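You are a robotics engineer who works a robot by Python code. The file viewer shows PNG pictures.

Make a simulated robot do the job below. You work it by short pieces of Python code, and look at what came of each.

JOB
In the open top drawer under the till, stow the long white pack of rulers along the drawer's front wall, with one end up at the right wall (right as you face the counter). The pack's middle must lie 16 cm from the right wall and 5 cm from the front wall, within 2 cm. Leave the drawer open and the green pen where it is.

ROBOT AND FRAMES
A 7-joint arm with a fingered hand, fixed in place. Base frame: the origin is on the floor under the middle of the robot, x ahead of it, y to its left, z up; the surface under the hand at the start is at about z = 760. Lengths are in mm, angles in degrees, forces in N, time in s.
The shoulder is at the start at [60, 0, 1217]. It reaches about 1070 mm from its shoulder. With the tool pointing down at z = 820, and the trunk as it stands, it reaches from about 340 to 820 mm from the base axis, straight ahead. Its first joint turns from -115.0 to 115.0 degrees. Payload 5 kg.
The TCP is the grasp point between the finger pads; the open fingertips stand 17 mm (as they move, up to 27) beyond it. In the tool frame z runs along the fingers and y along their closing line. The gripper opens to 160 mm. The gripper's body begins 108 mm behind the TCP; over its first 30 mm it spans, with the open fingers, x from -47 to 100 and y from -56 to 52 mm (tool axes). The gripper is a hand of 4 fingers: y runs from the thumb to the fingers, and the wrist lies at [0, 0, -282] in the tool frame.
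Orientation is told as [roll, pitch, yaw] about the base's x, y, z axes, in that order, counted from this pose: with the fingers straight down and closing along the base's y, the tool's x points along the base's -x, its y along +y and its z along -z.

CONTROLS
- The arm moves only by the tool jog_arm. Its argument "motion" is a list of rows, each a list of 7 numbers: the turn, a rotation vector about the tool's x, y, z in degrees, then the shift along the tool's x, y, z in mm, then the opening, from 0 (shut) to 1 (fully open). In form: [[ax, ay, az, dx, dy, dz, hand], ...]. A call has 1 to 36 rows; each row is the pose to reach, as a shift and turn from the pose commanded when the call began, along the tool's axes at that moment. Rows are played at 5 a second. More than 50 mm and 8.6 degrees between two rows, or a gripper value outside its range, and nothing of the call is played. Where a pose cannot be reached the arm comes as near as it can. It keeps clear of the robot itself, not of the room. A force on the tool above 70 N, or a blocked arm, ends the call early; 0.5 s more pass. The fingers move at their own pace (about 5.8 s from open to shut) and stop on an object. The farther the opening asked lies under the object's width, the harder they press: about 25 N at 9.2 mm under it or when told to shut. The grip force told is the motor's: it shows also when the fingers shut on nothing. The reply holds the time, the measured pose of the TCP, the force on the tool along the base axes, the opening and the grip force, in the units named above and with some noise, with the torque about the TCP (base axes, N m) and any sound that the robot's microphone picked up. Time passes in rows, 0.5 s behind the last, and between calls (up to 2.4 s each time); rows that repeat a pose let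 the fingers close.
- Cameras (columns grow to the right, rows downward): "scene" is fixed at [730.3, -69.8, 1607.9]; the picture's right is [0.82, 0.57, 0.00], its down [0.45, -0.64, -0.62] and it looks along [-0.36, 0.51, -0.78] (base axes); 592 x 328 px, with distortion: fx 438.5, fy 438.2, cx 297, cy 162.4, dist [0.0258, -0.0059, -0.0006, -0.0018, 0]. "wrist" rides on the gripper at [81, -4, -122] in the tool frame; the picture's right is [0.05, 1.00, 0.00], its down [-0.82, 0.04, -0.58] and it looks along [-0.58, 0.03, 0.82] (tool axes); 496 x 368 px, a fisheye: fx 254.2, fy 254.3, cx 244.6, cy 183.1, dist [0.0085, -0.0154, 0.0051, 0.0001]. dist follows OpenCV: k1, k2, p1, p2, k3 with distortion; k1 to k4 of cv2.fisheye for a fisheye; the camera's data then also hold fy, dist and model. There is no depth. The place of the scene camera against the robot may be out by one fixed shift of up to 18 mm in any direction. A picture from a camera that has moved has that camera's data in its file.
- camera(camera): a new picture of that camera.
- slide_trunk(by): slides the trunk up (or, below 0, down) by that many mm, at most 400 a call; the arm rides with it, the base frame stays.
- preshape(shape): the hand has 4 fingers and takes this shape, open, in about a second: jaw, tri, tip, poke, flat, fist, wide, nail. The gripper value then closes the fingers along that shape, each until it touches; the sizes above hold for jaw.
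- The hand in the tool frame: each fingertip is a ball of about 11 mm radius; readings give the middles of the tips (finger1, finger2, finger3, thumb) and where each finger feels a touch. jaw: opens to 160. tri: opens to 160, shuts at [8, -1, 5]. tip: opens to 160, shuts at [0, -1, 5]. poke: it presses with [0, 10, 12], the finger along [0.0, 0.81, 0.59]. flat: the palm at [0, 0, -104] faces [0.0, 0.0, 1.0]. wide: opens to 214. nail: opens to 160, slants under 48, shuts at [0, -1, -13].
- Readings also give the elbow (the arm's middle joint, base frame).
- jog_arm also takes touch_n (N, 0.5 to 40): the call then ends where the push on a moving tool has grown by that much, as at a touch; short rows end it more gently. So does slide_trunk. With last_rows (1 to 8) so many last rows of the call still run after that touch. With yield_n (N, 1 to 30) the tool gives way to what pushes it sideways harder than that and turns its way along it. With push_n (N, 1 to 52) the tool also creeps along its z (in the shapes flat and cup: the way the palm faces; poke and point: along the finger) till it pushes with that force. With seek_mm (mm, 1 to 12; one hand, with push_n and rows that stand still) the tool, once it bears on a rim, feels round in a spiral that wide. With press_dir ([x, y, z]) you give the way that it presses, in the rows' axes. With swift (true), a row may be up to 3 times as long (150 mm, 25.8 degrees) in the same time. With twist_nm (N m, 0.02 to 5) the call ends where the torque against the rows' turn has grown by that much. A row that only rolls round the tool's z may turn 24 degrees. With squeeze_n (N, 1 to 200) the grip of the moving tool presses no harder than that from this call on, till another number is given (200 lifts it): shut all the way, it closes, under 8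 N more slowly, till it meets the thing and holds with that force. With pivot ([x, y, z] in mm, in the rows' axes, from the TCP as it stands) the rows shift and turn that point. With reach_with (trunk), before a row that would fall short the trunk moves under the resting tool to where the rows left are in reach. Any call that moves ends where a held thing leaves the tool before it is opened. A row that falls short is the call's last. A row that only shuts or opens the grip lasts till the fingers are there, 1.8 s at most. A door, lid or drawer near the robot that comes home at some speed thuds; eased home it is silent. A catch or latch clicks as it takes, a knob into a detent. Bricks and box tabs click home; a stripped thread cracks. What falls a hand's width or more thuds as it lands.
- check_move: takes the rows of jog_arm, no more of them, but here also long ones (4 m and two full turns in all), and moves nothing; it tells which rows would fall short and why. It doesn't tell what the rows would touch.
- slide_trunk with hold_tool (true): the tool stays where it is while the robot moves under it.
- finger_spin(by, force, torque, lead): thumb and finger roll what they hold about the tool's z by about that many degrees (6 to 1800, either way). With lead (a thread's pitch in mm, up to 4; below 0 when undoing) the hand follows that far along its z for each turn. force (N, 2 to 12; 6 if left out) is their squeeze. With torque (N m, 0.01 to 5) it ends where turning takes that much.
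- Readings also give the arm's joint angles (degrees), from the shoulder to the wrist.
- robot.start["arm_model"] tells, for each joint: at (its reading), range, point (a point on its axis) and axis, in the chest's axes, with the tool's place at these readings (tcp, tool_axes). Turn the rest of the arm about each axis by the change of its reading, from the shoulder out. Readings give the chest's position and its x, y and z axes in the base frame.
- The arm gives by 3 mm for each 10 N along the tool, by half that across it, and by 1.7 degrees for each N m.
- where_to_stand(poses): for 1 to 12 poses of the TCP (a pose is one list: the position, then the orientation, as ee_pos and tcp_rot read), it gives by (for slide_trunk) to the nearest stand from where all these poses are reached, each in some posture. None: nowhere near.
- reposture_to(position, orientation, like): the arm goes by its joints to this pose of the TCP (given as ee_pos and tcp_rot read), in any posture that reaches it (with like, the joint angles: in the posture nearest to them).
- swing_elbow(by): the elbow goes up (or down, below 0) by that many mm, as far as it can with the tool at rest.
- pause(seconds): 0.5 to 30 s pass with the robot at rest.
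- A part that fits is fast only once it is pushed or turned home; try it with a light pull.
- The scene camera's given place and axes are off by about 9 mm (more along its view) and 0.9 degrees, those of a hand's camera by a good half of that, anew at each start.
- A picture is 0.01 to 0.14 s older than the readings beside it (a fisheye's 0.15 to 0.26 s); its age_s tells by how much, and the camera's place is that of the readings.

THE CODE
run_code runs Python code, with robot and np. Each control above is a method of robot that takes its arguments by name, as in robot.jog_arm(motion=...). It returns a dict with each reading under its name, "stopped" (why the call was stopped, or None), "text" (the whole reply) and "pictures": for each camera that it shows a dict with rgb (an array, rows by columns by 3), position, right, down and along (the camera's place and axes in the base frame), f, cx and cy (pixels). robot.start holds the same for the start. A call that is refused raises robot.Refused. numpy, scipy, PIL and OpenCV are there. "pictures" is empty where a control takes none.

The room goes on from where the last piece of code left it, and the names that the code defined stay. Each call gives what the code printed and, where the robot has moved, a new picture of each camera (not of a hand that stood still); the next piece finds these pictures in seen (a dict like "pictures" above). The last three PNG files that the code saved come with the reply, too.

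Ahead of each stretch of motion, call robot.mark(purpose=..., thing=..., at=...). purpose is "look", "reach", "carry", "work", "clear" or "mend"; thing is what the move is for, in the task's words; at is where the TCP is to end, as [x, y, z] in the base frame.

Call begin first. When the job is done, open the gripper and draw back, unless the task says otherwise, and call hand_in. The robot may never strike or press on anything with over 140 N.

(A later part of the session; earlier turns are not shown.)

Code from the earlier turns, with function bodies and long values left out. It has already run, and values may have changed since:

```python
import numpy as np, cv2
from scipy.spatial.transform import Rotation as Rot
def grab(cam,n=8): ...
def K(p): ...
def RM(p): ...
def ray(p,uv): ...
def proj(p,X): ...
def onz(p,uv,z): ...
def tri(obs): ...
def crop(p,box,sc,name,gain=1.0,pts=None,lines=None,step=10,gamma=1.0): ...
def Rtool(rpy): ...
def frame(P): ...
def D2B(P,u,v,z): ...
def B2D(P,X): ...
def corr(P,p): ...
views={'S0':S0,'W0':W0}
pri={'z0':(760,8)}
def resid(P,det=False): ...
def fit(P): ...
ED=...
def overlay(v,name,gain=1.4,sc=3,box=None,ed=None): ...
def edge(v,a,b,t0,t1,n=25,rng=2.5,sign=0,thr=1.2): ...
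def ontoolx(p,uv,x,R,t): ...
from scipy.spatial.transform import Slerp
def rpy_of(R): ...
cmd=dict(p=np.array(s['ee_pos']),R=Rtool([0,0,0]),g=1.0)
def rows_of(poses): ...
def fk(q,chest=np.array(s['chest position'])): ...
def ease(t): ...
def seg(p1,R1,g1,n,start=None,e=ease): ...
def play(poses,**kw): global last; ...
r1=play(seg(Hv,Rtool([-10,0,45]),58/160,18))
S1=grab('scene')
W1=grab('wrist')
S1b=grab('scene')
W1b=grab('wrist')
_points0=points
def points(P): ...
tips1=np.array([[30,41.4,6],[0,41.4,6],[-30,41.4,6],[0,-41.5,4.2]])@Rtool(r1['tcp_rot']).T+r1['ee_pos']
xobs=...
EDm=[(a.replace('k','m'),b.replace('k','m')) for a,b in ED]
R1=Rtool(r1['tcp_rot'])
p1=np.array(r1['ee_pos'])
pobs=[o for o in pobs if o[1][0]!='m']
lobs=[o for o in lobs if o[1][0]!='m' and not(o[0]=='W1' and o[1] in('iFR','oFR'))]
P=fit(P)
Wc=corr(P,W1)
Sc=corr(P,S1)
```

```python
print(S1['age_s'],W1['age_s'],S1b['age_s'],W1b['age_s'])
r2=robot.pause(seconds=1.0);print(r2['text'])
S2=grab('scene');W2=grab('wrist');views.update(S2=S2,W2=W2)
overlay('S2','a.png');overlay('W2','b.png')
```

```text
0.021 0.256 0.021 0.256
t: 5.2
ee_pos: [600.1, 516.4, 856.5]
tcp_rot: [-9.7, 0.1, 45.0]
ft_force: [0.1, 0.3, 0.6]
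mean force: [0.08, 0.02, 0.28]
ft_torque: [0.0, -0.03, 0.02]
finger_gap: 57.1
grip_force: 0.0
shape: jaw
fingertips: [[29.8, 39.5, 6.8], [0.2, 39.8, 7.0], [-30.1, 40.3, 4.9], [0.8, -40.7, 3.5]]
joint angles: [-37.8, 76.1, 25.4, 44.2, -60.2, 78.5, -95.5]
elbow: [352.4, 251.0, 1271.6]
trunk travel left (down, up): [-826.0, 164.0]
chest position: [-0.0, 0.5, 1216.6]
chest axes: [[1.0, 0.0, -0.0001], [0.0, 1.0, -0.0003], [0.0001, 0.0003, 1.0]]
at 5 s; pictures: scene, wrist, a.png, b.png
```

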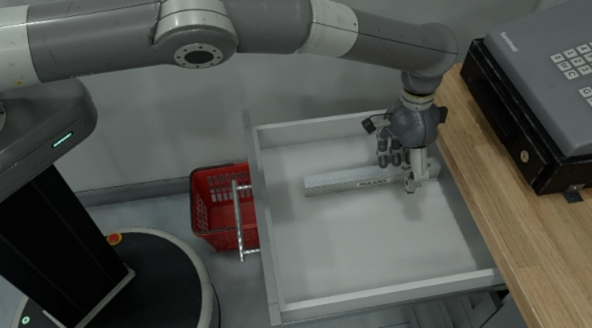

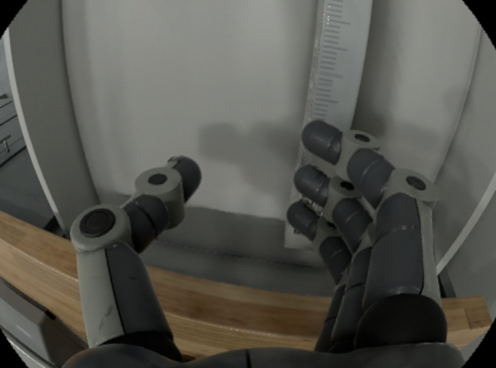

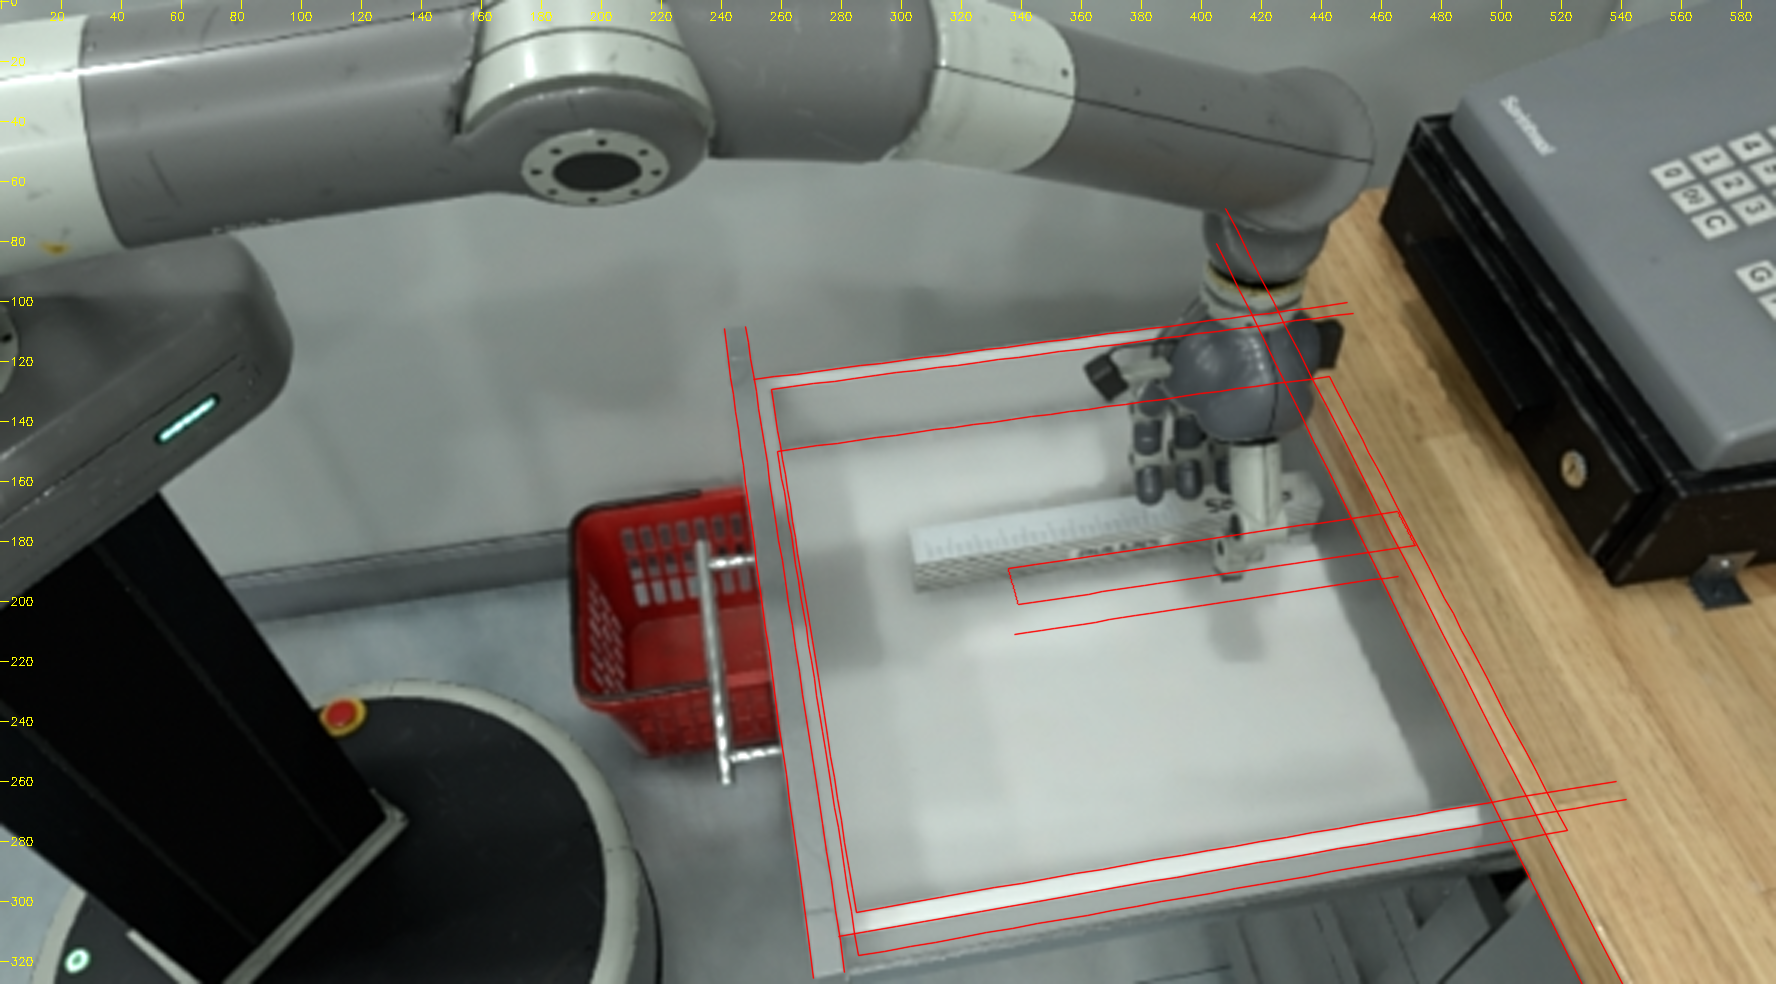

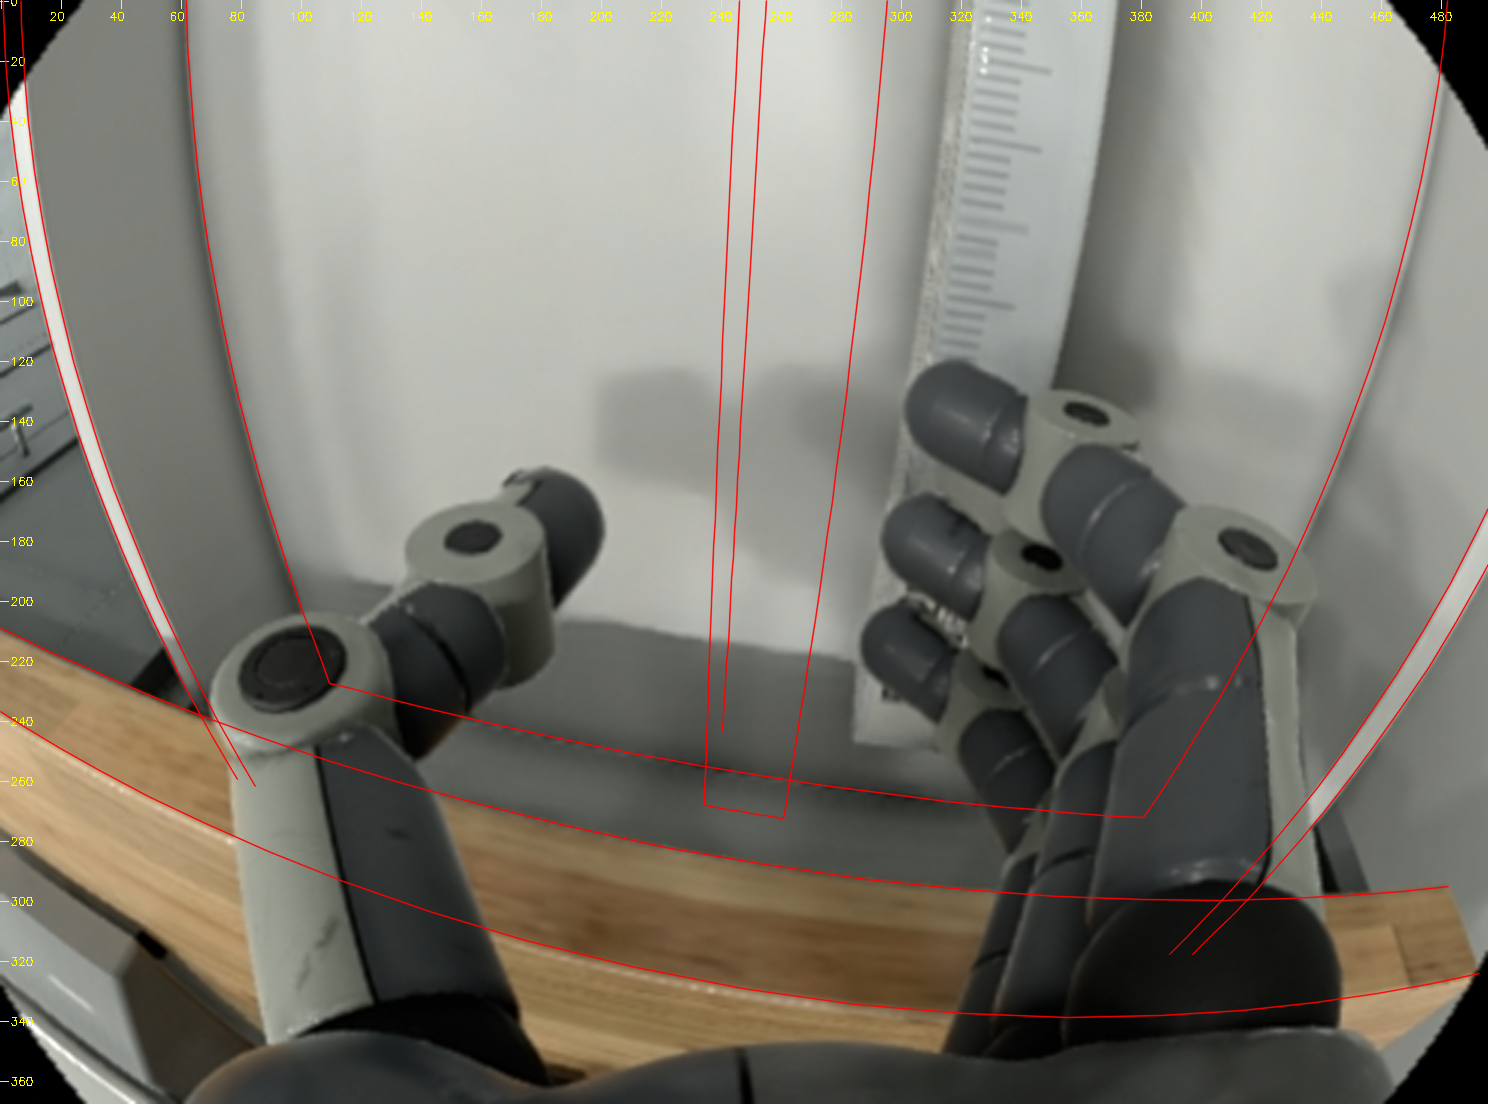

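```python
pobs=[o for o in pobs if o[0] not in('W1','S1')];lobs=[o for o in lobs if o[0] not in('W1','S1')];xobs=[o for o in xobs if o[0]!='W1']
tips2=np.array([[30,39.9,6],[0,39.9,6],[-30,39.9,6],[0,-40.7,4]])@Rtool(r2['tcp_rot']).T+r2['ee_pos']
xobs+=[('W2',tips2[0],(318,136.3),2.5),('W2',tips2[1],(309,180),2.5),('W2',tips2[2],(300.7,214.5),2.5),('W2',tips2[3],(183,173.5),2.5)]
P.update(mu=247,mv=280,ma=0,L=318)
pobs+=[('S2','mtNL',(302.8,176.2)),('S2','mtNR',(305.3,187.7)),('S2','mbNR',(305.1,197.2)),('S2','mtFL',(435.8,156.6)),('S2','mtFR',(441,167.2)),('W2','mtFR',(284.2,246.7)),('W2','cbL',(482,295)),('W2','ctL',(493.5,323))]
P=fit(P)
for e_ in [('S2','mtNL','mtFL',.05,.5),('S2','mtNR','mtFR',.05,.5),('W2','mtNL','mtFL',.3,.55),('W2','fFR','fBR',.45,.8),('W2','iFR','iBR',.5,.72),('W2','oFR','oBR',.53,.72),('W2','iFL','iBL',.68,.77),('W2','oFL','oBL',.7,.77),('W2','cbL','cbR',.3,.42)]:
    lobs+=edge(*e_,rng=2)
P=fit(P);resid(P,True)
overlay('S2','a.png',ed=EDm,box=(280,130,470,220),sc=8);overlay('W2','b.png',ed=EDm)
```

```text
ox=559.5±1.8 oy=147.5±1.5 th=45.4±0.3 z0=761.5±1.7 H=75.9±0.7 W=421.8±2.2 D=480.9±3.5 t=12.2±0.3 tf=17.2±0.3 Hf=105.5±1.1 e=42.3±0.8 uc=381.0±1.8 zt=906.8±1.7 zb=870.0±1.7 vc=487.5±2.5 pu=152.0±0.9 pv=230.4±1.2 pa=-0.1±0.2 L=316.1±2.0 w=32.0±0.4 h=40.2±0.8 s0=7.3±3.6 s1=7.5±2.9 s2=2.2±4.1 s3=-0.6±0.2 s4=-0.2±0.2 s5=-0.4±0.2 w0=-2.8±0.9 w1=-2.3±0.7 w2=-5.7±1.2 w3=0.0±0.1 w4=-0.1±0.2 w5=-0.4±0.2 mu=245.5±1.4 mv=279.5±1.5 ma=0.4±0.3 cost 37.692291251264436
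ox=558.9±1.5 oy=146.2±1.0 th=45.2±0.2 z0=760.5±1.1 H=75.7±0.4 W=424.1±1.0 D=484.7±2.8 t=12.6±0.2 tf=17.3±0.3 Hf=105.3±0.9 e=42.9±0.8 uc=381.3±1.2 zt=908.3±1.6 zb=871.2±1.4 vc=490.0±1.7 pu=152.5±0.6 pv=231.6±0.7 pa=-0.0±0.2 L=318.2±1.5 w=32.4±0.3 h=40.1±0.7 s0=5.4±3.0 s1=9.9±2.7 s2=-1.8±2.4 s3=-0.5±0.2 s4=-0.2±0.2 s5=-0.2±0.2 w0=-3.7±0.7 w1=-2.5±0.6 w2=-6.9±1.0 w3=-0.0±0.1 w4=-0.0±0.1 w5=-0.2±0.1 mu=246.5±0.9 mv=281.7±0.8 ma=0.4±0.2 cost 46.483218738608585
S0 iFR [-0.3 -0. ]
W0 iFR [0.2 0.2]
S0 oFR [-0.9  0.6]
W0 oFR [-0.3 -0.3]
S0 poR [-0.3  0.2]
W0 poR [-0.1 -0.3]
S0 piR [0.1 0.1]
W0 piR [-0.   0.1]
S0 ktNL [0.2 0.2]
W0 ktNL [ 0.2 -0.2]
S0 ktNR [0.2 0.2]
W0 ktNR [-0.2  0.3]
S0 kbNR [0.1 0.7]
W0 kbNR [-0.  -0.1]
W0 kbNL [ 0.1 -0.3]
S0 ctL [-0.6  0. ]
W0 ctL [-0.3 -1.3]
S0 cbL [-0.2  0.1]
W0 cbL [-0.7 -0.9]
W0 fFR [ 0.4 -0.8]
W0 fBR [-0.3  0.5]
S0 fFL [-1.   0.9]
S0 iFL [ 0.1 -0.1]
S0 poL [0.1 0.3]
S0 piL [-0. -0.]
S2 mtNL [-0.2 -0.3]
S2 mtNR [ 0.1 -0.3]
S2 mbNR [0.  0.1]
S2 mtFL [-0.4 -0.6]
S2 mtFR [-0.3 -0.5]
W2 mtFR [-0.2  0.3]
W2 cbL [0.4 0.1]
W2 ctL [-0.9  1.1]
S0 tip [0.7 0. ]
S0 tip [0. 0.]
S0 tip [-0.5  0.6]
S0 tip [ 0.  -0.9]
W0 tip [-0.6 -1.3]
W0 tip [-0.5 -3.3]
W0 tip [-1.3 -4.1]
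W0 tip [ 2.9 -0.6]
S1 tip [ 0.1 -0.6]
S1 tip [-0.2 -0.7]
W2 tip [3.4 2.7]
W2 tip [2.8 1.4]
W2 tip [2.3 1.5]
W2 tip [1.2 3.9]
S0 ktNL ktFL 25 -0.09 0.14
S0 ktNR ktFR 25 -0.1 0.16
S0 kbNR kbFR 23 -0.08 0.14
S0 iFR iBR 25 0.15 0.09
S0 oFR oBR 25 -0.15 0.09
S0 oFL oBL 25 -0.04 0.17
S0 poR poL 23 -0.22 0.21
S0 cbL cbR 24 0.07 0.22
W0 ktNL ktFL 25 0.08 0.09
W0 ktNR ktFR 24 0.12 0.12
W0 poR poL 22 0.1 0.16
W0 piR piL 25 -0.06 0.11
W0 fFR fFL 23 0.42 0.73
W0 iFR iFL 25 -0.37 0.21
W0 fFR fBR 24 -0.29 0.09
W0 iFR iBR 25 0.12 0.08
W0 oFR oBR 25 0.06 0.09
W0 oFL oBL 25 -0.16 0.07
W0 cbL cbR 24 0.0 0.25
S2 mtNL mtFL 25 0.18 0.15
S2 mtNR mtFR 25 0.09 0.18
W2 mtNL mtFL 25 -0.11 0.13
W2 fFR fBR 25 0.09 0.12
W2 iFR iBR 25 -0.1 0.06
W2 oFR oBR 25 0.09 0.09
W2 iFL iBL 23 0.11 0.05
W2 oFL oBL 25 0.13 0.07
W2 cbL cbR 24 0.03 0.26
at 5 s; pictures: a.png, b.png
```

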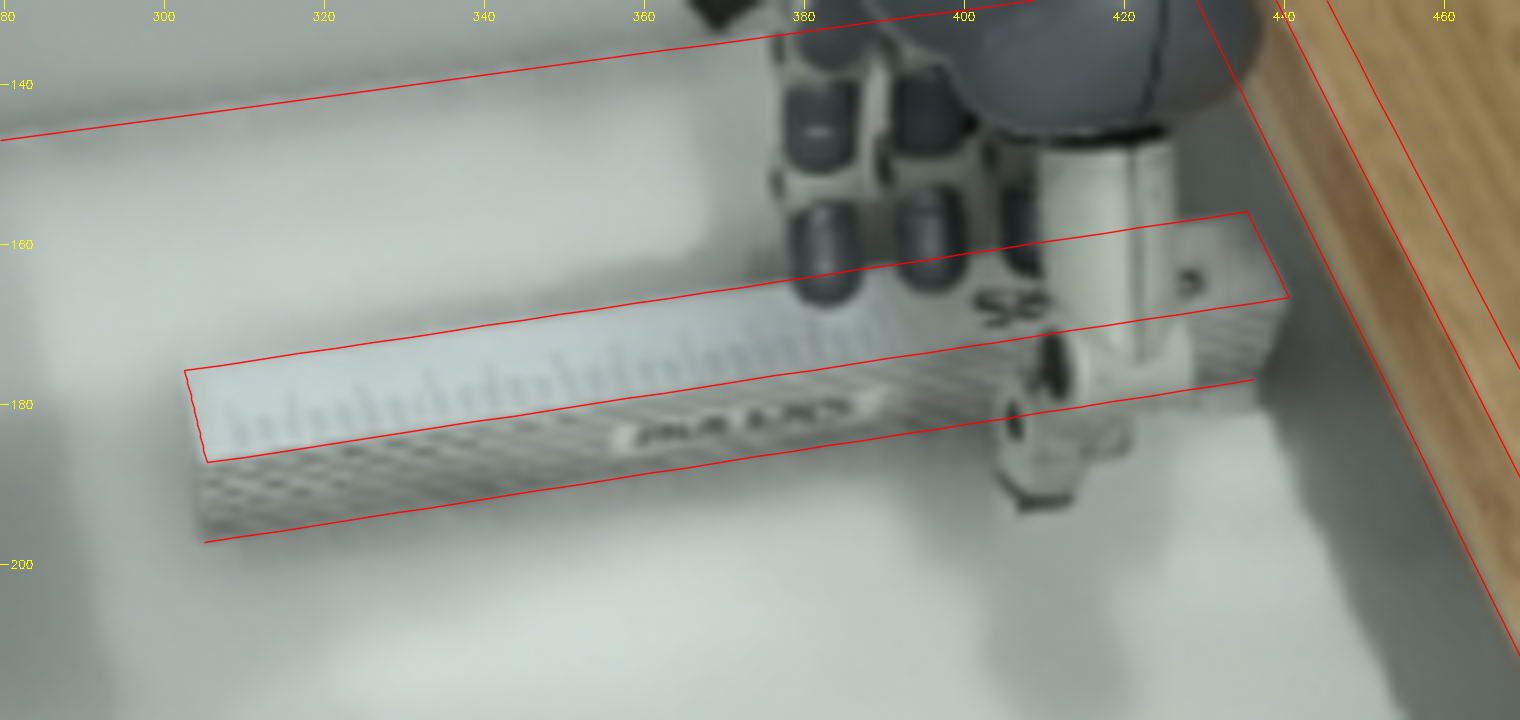

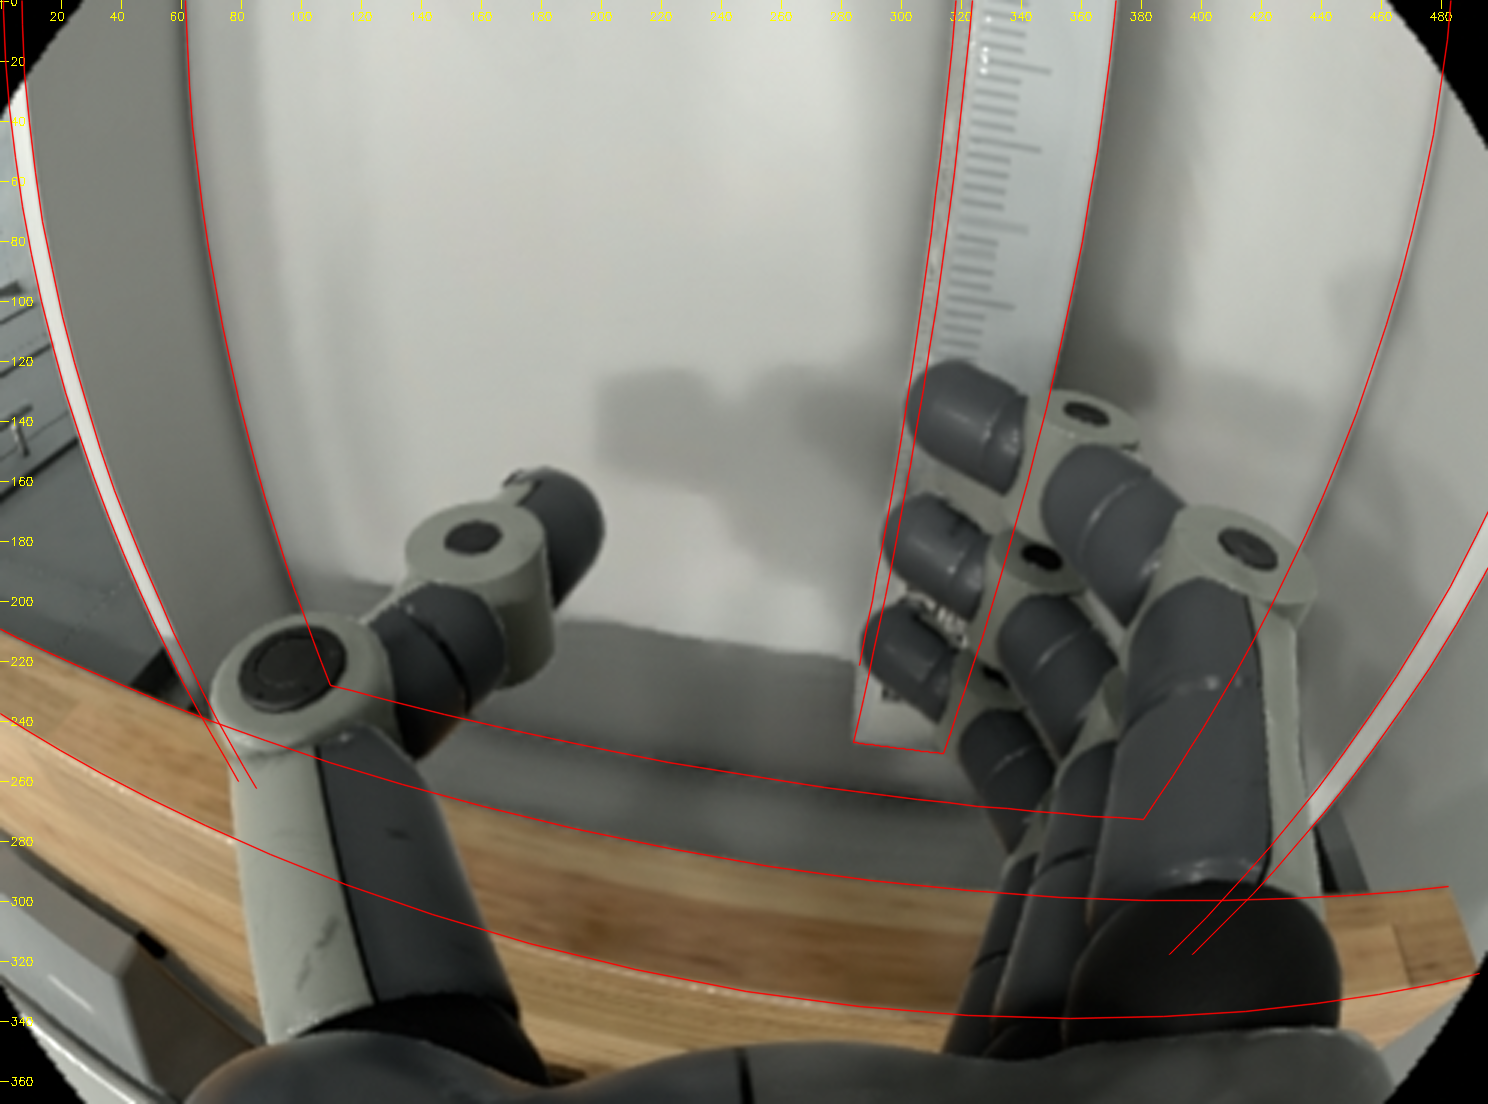

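```python
Rg=Rtool([-13,0,P['th']+P['ma']]);G=D2B(P,P['mu'],P['mv']+1.3,29.5)
robot.mark(purpose='reach',thing='long white pack of rulers',at=list(map(float,G)))
n=13;sl=Slerp([0,1],Rot.from_matrix([cmd['R'],Rg]));path=[]
for t in np.arange(1,n+1)/n:
    a=ease(min(1,t/.55));b=ease(np.clip((t-.22)/.78,0,1))
    p=cmd['p']+(G-cmd['p'])*np.array([a,a,b]);path.append((p,sl(a).as_matrix(),(58 if t<.8 else 50)/160))
print([B2D(P,p[0]).round() for p in path])
r3=play(path)
S3=grab('scene');W3=grab('wrist');views.update(S3=S3,W3=W3)
overlay('S3','a.png',ed=EDm,box=(280,110,470,220),sc=8);overlay('W3','b.png',ed=EDm)
```

```text
[array([289., 235.,  96.]), array([283., 242.,  96.]), array([274., 251.,  96.]), array([265., 262.,  93.]), array([256., 272.,  88.]), array([250., 279.,  81.]), array([247., 283.,  72.]), array([247., 283.,  62.]), array([247., 283.,  52.]), array([247., 283.,  43.]), array([247., 283.,  36.]), array([247., 283.,  31.]), array([247., 283.,  30.])]
t: 8.2
ee_pos: [531.3, 519.5, 788.6]
tcp_rot: [-13.0, 0.0, 45.8]
ft_force: [0.0, -0.1, -0.7]
ft_torque: [0.02, -0.04, 0.0]
finger_gap: 49.3
grip_force: 0.1
shape: jaw
fingertips: [[30.7, 34.8, 6.0], [0.7, 34.8, 5.8], [-30.3, 35.2, 6.0], [-0.2, -36.5, 3.8]]
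joint angles: [-41.1, 76.1, 24.7, 56.9, -63.8, 68.3, -79.1]
elbow: [339.6, 266.0, 1276.8]
joints allow a turn about the tool's z of: [300.0, -90.0]
trunk travel left (down, up): [-826.0, 164.0]
chest position: [0.1, 0.6, 1216.7]
chest axes: [[1.0, 0.0, -0.0002], [0.0, 1.0, -0.0003], [0.0002, 0.0003, 1.0]]
stopped None drawer coords [245.3 282.7  28.1] cmd [531.9 520.6 790. ]
at 8 s; pictures: scene, wrist, a.png, b.png
```

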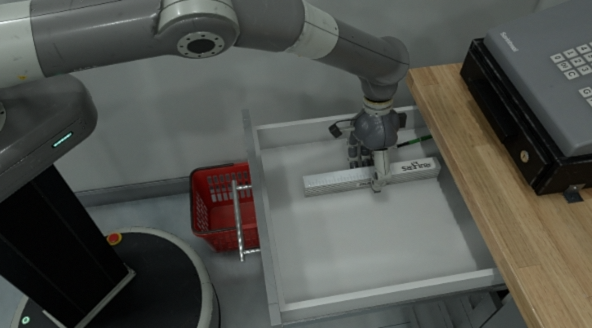

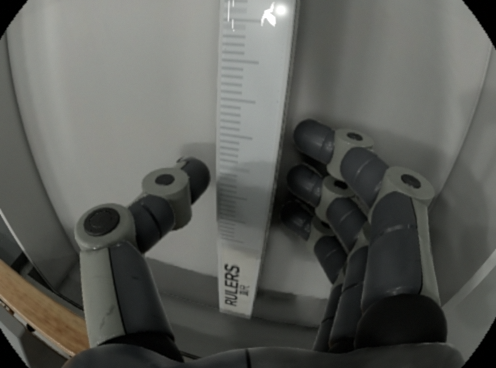

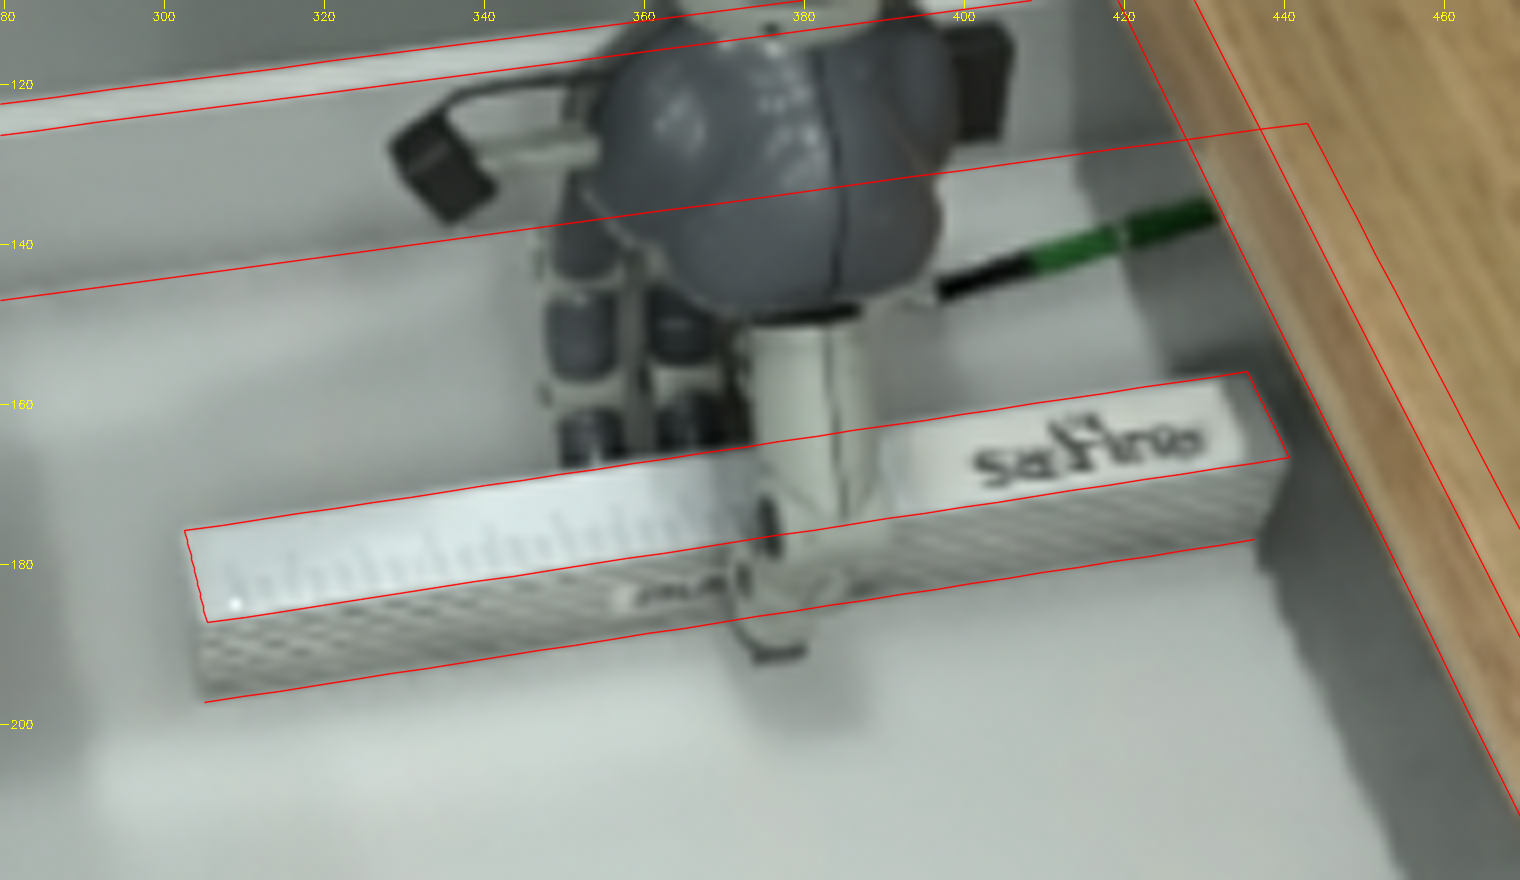

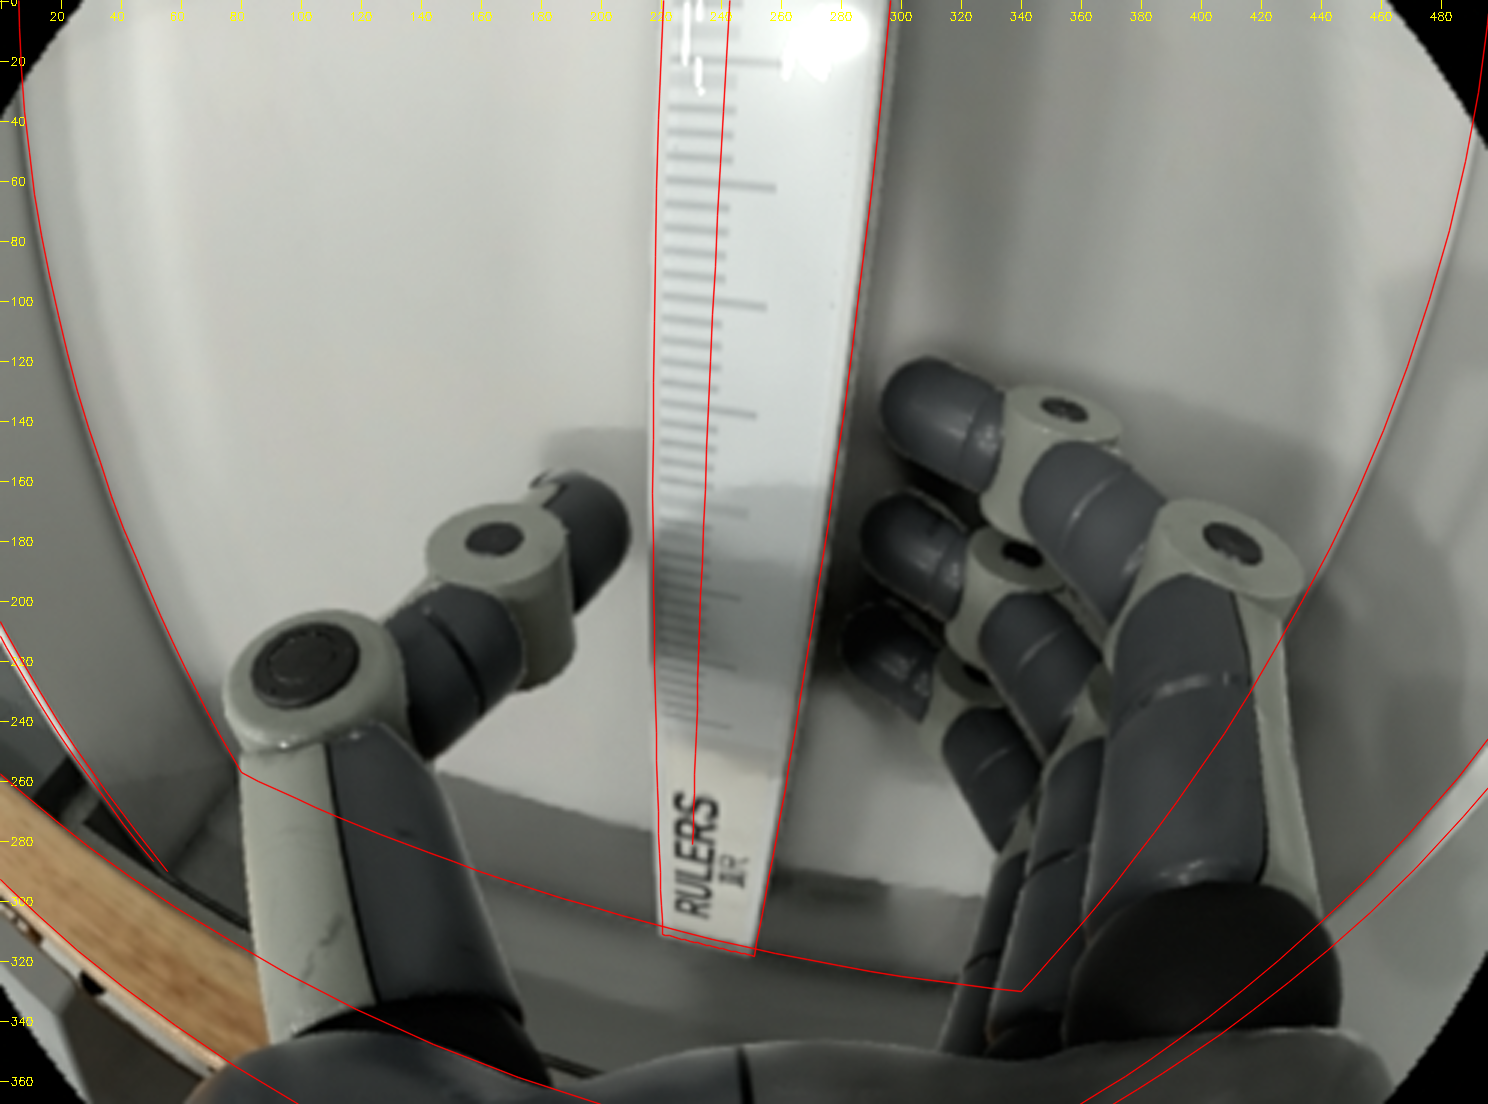

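```python
r4=play([(cmd['p'],cmd['R'],0.1)]*2,squeeze_n=18)
S4=grab('scene');W4=grab('wrist');views.update(S4=S4,W4=W4)
overlay('S4','a.png',ed=EDm,box=(280,110,470,220),sc=8);overlay('W4','b.png',ed=EDm)
```

```text
t: 9.5
ee_pos: [531.1, 519.5, 788.6]
tcp_rot: [-12.9, 0.0, 45.8]
ft_force: [-0.1, -0.2, -0.3]
mean force: [-0.16, 0.03, 0.18]
ft_torque: [0.0, 0.02, -0.01]
finger_gap: 33.4
grip_force: 18.1
shape: jaw
fingertips: [[29.9, 26.5, 6.2], [0.1, 26.5, 5.7], [-29.8, 26.1, 5.4], [0.2, -25.8, 3.0]]
touch: [[29.4, 18.4, 6.9], [0.3, 17.4, 7.0], [-30.6, 18.1, 6.5], [-0.1, -17.5, 1.4]]
joint angles: [-41.0, 76.1, 24.7, 57.0, -63.8, 68.3, -79.1]
elbow: [339.6, 266.0, 1276.8]
joints allow a turn about the tool's z of: [300.0, -90.0]
trunk travel left (down, up): [-826.0, 164.0]
chest position: [-0.0, 0.6, 1216.7]
chest axes: [[1.0, 0.0, -0.0001], [0.0, 1.0, -0.0003], [0.0001, 0.0003, 1.0]]
stopped None drawer coords [245.2 282.8  28.1] cmd [531.9 520.6 790. ]
at 9 s; pictures: scene, wrist, a.png, b.png
```

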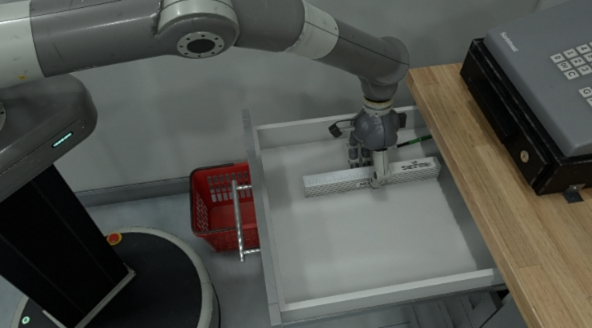

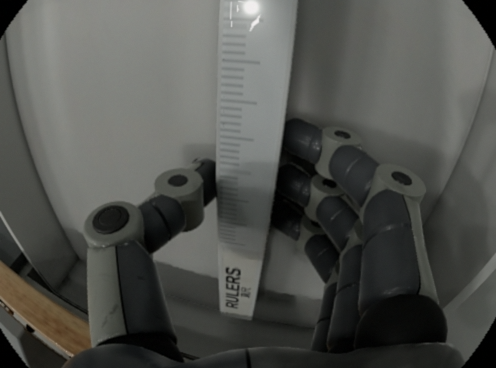

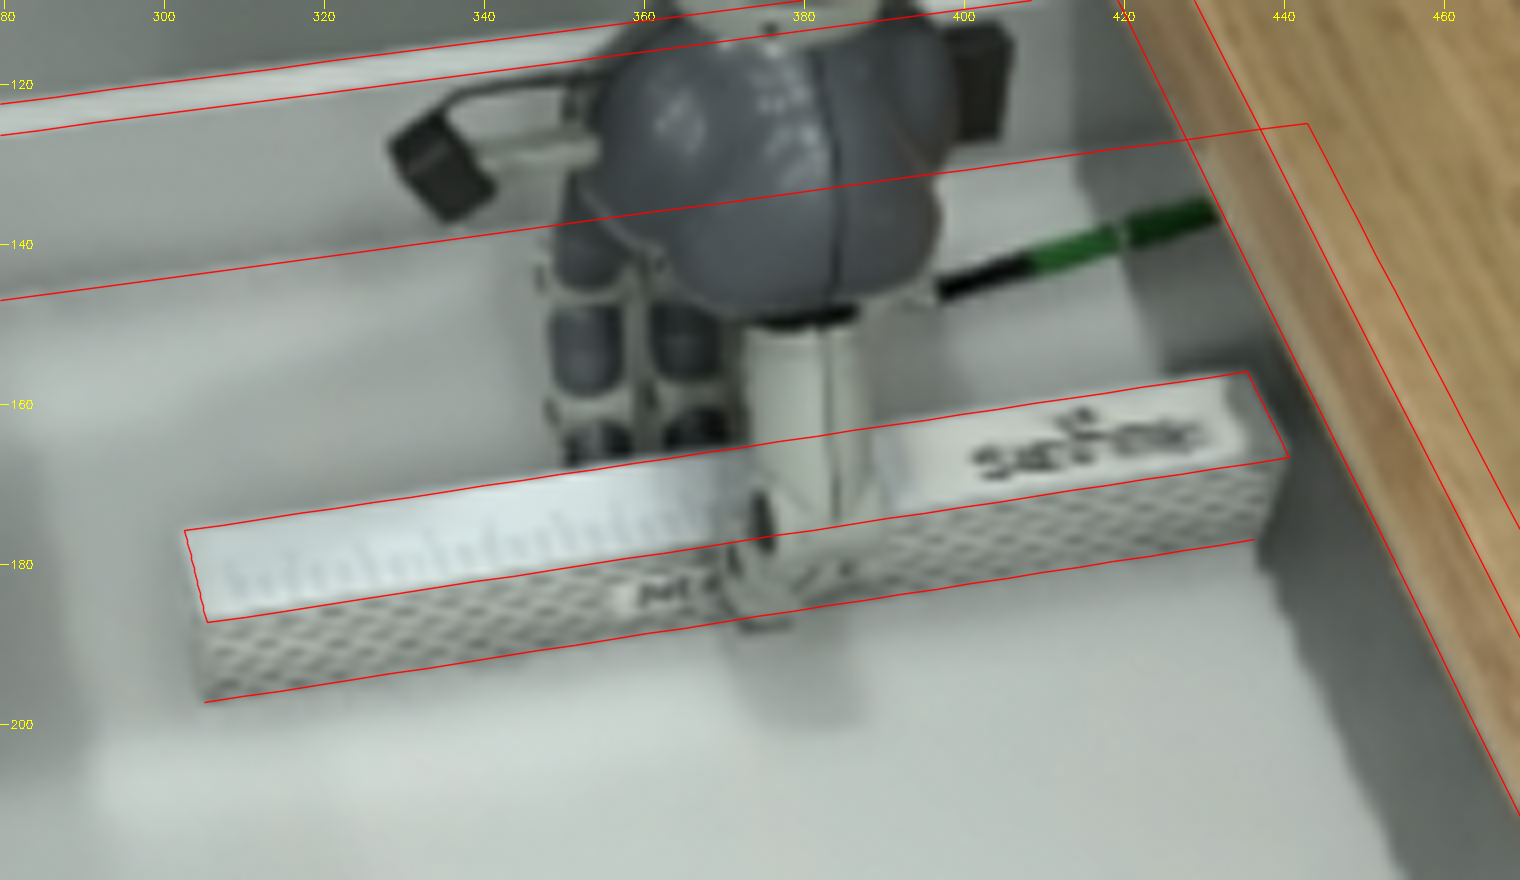

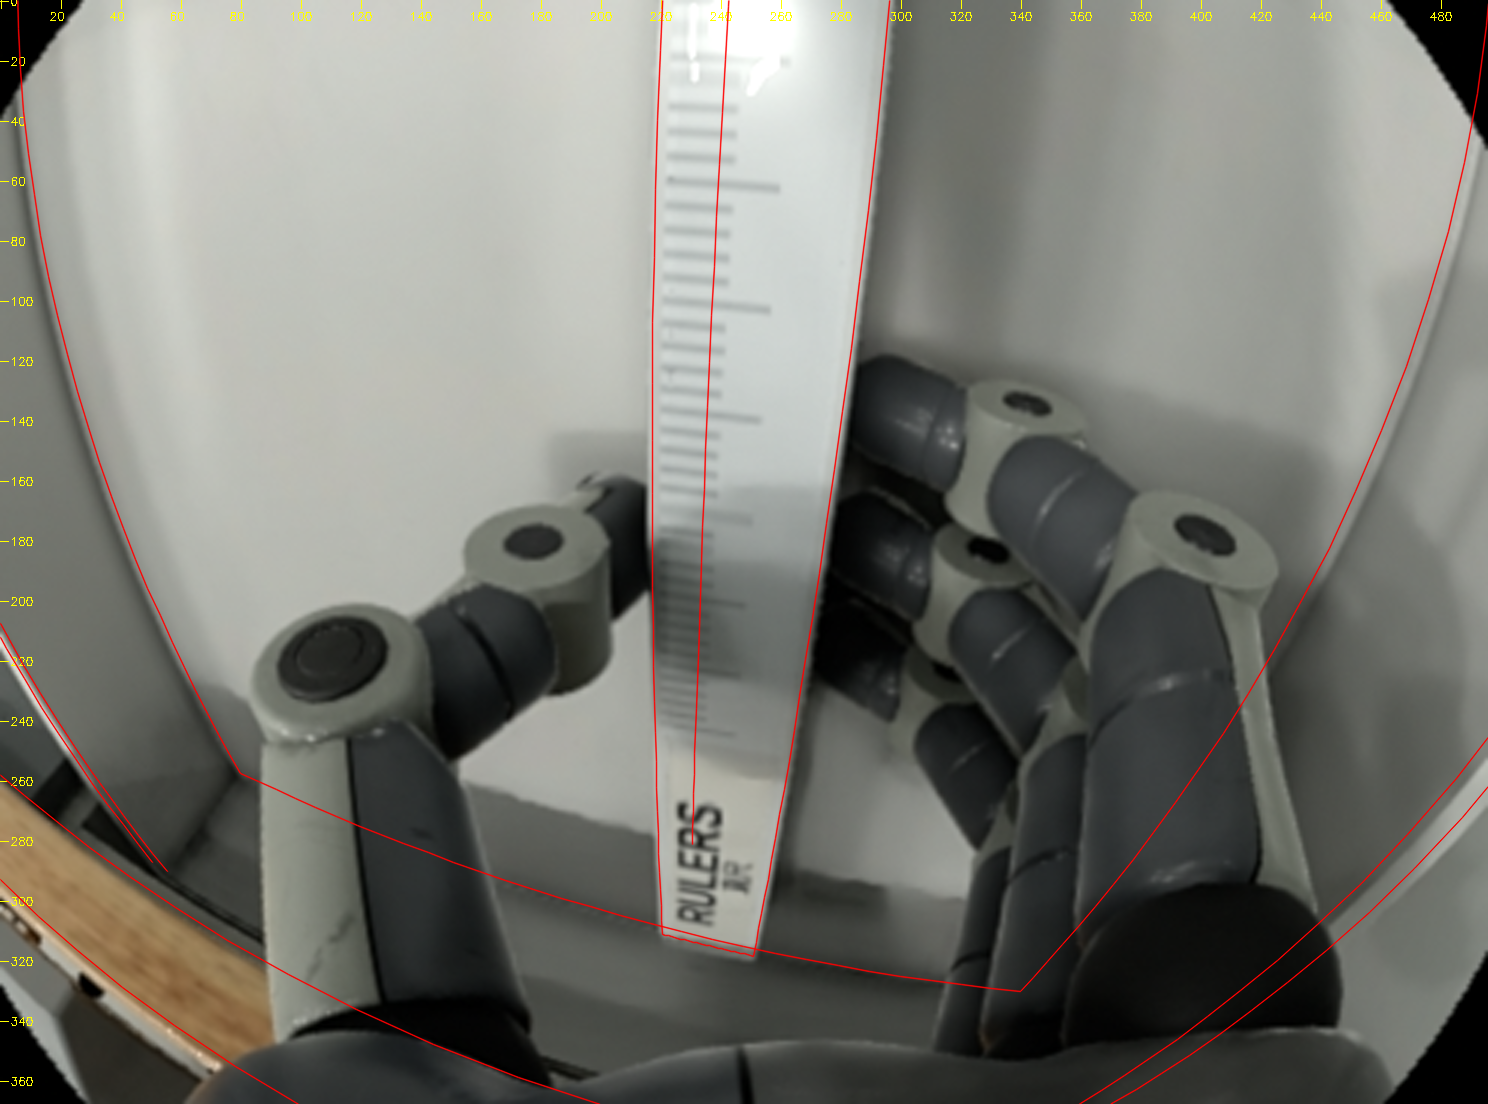

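```python
a0=B2D(P,cmd['p']);a1=np.array([76,178,a0[2]+18]);y0=P['th']+P['ma'];y1=P['th']-90
n=24;path=[];cl=[]
for t in np.arange(1,n+1)/n:
    b=ease(min(1,t/.2));a=ease(np.clip((t-.08)/.92,0,1))
    q=a0+(a1-a0)*np.array([a,a,b]);yw=y0+(y1-y0)*a
    path.append((D2B(P,*q),Rtool([-13,0,yw]),0.1))
    an=np.radians(yw-P['th']);c=np.array([[q[0]+l*np.cos(an)-y*np.sin(an),q[1]+l*np.sin(an)+y*np.cos(an)] for l in(-160,160) for y in(-17,17)])
    cl.append([c[:,0].min(),c[:,1].min(),P['W']-c[:,1].max()])
print(np.min(cl,0));ck=robot.check_move(motion=rows_of(path))['text'];print(ck)
assert np.min(cl)>12 and 'every row is in reach' in ck
robot.mark(purpose='carry',thing='long white pack of rulers',at=list(map(float,D2B(P,56,163,29))))
r5=play(path)
S5=grab('scene');W5=grab('wrist');views.update(S5=S5,W5=W5)
q=B2D(P,r5['ee_pos']);P.update(nu=q[0]-1,nv=q[1]-1.3,na=-90,nz=q[2]-28.1)
EDn=[(a.replace('k','n'),b.replace('k','n')) for a,b in ED]
overlay('S5','a.png',ed=EDn,box=(220,110,420,328),sc=6);overlay('W5','b.png',ed=EDn)
```

```text
[35.65167543 18.         64.36120342]
every row is in reach
fingertips at the last pose, as now bent (base frame): [[482.0, 364.0, 796.0], [503.0, 342.0, 796.0], [524.0, 321.0, 796.0], [468.0, 307.0, 810.0]]
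t: 14.7
ee_pos: [486.5, 326.1, 805.8]
tcp_rot: [-13.1, 0.0, -44.7]
ft_force: [-0.4, -0.3, -2.7]
ft_torque: [0.0, -0.02, -0.01]
finger_gap: 32.4
grip_force: 17.2
shape: jaw
fingertips: [[29.9, 26.5, 6.2], [0.1, 26.5, 5.7], [-29.8, 26.1, 5.4], [1.0, -28.1, 3.3]]
touch: [[29.4, 17.6, 6.8], [0.0, 16.9, 7.5], [-29.8, 16.4, 7.0], [0.3, -17.0, 1.1]]
joint angles: [-24.4, 60.1, 19.2, 88.3, -40.1, 57.6, -5.5]
elbow: [377.3, 159.6, 1374.7]
joints allow a turn about the tool's z of: [260.0, -180.0]
trunk travel left (down, up): [-826.0, 164.0]
chest position: [-0.1, 1.0, 1215.8]
chest axes: [[1.0, 0.0, -0.0001], [0.0, 1.0, -0.0003], [0.0001, 0.0003, 1.0]]
stopped None drawer coords [ 76.5 178.1  45.3] cmd [486.2 325.6 808. ]
at 15 s; pictures: scene, wrist, a.png, b.png
```

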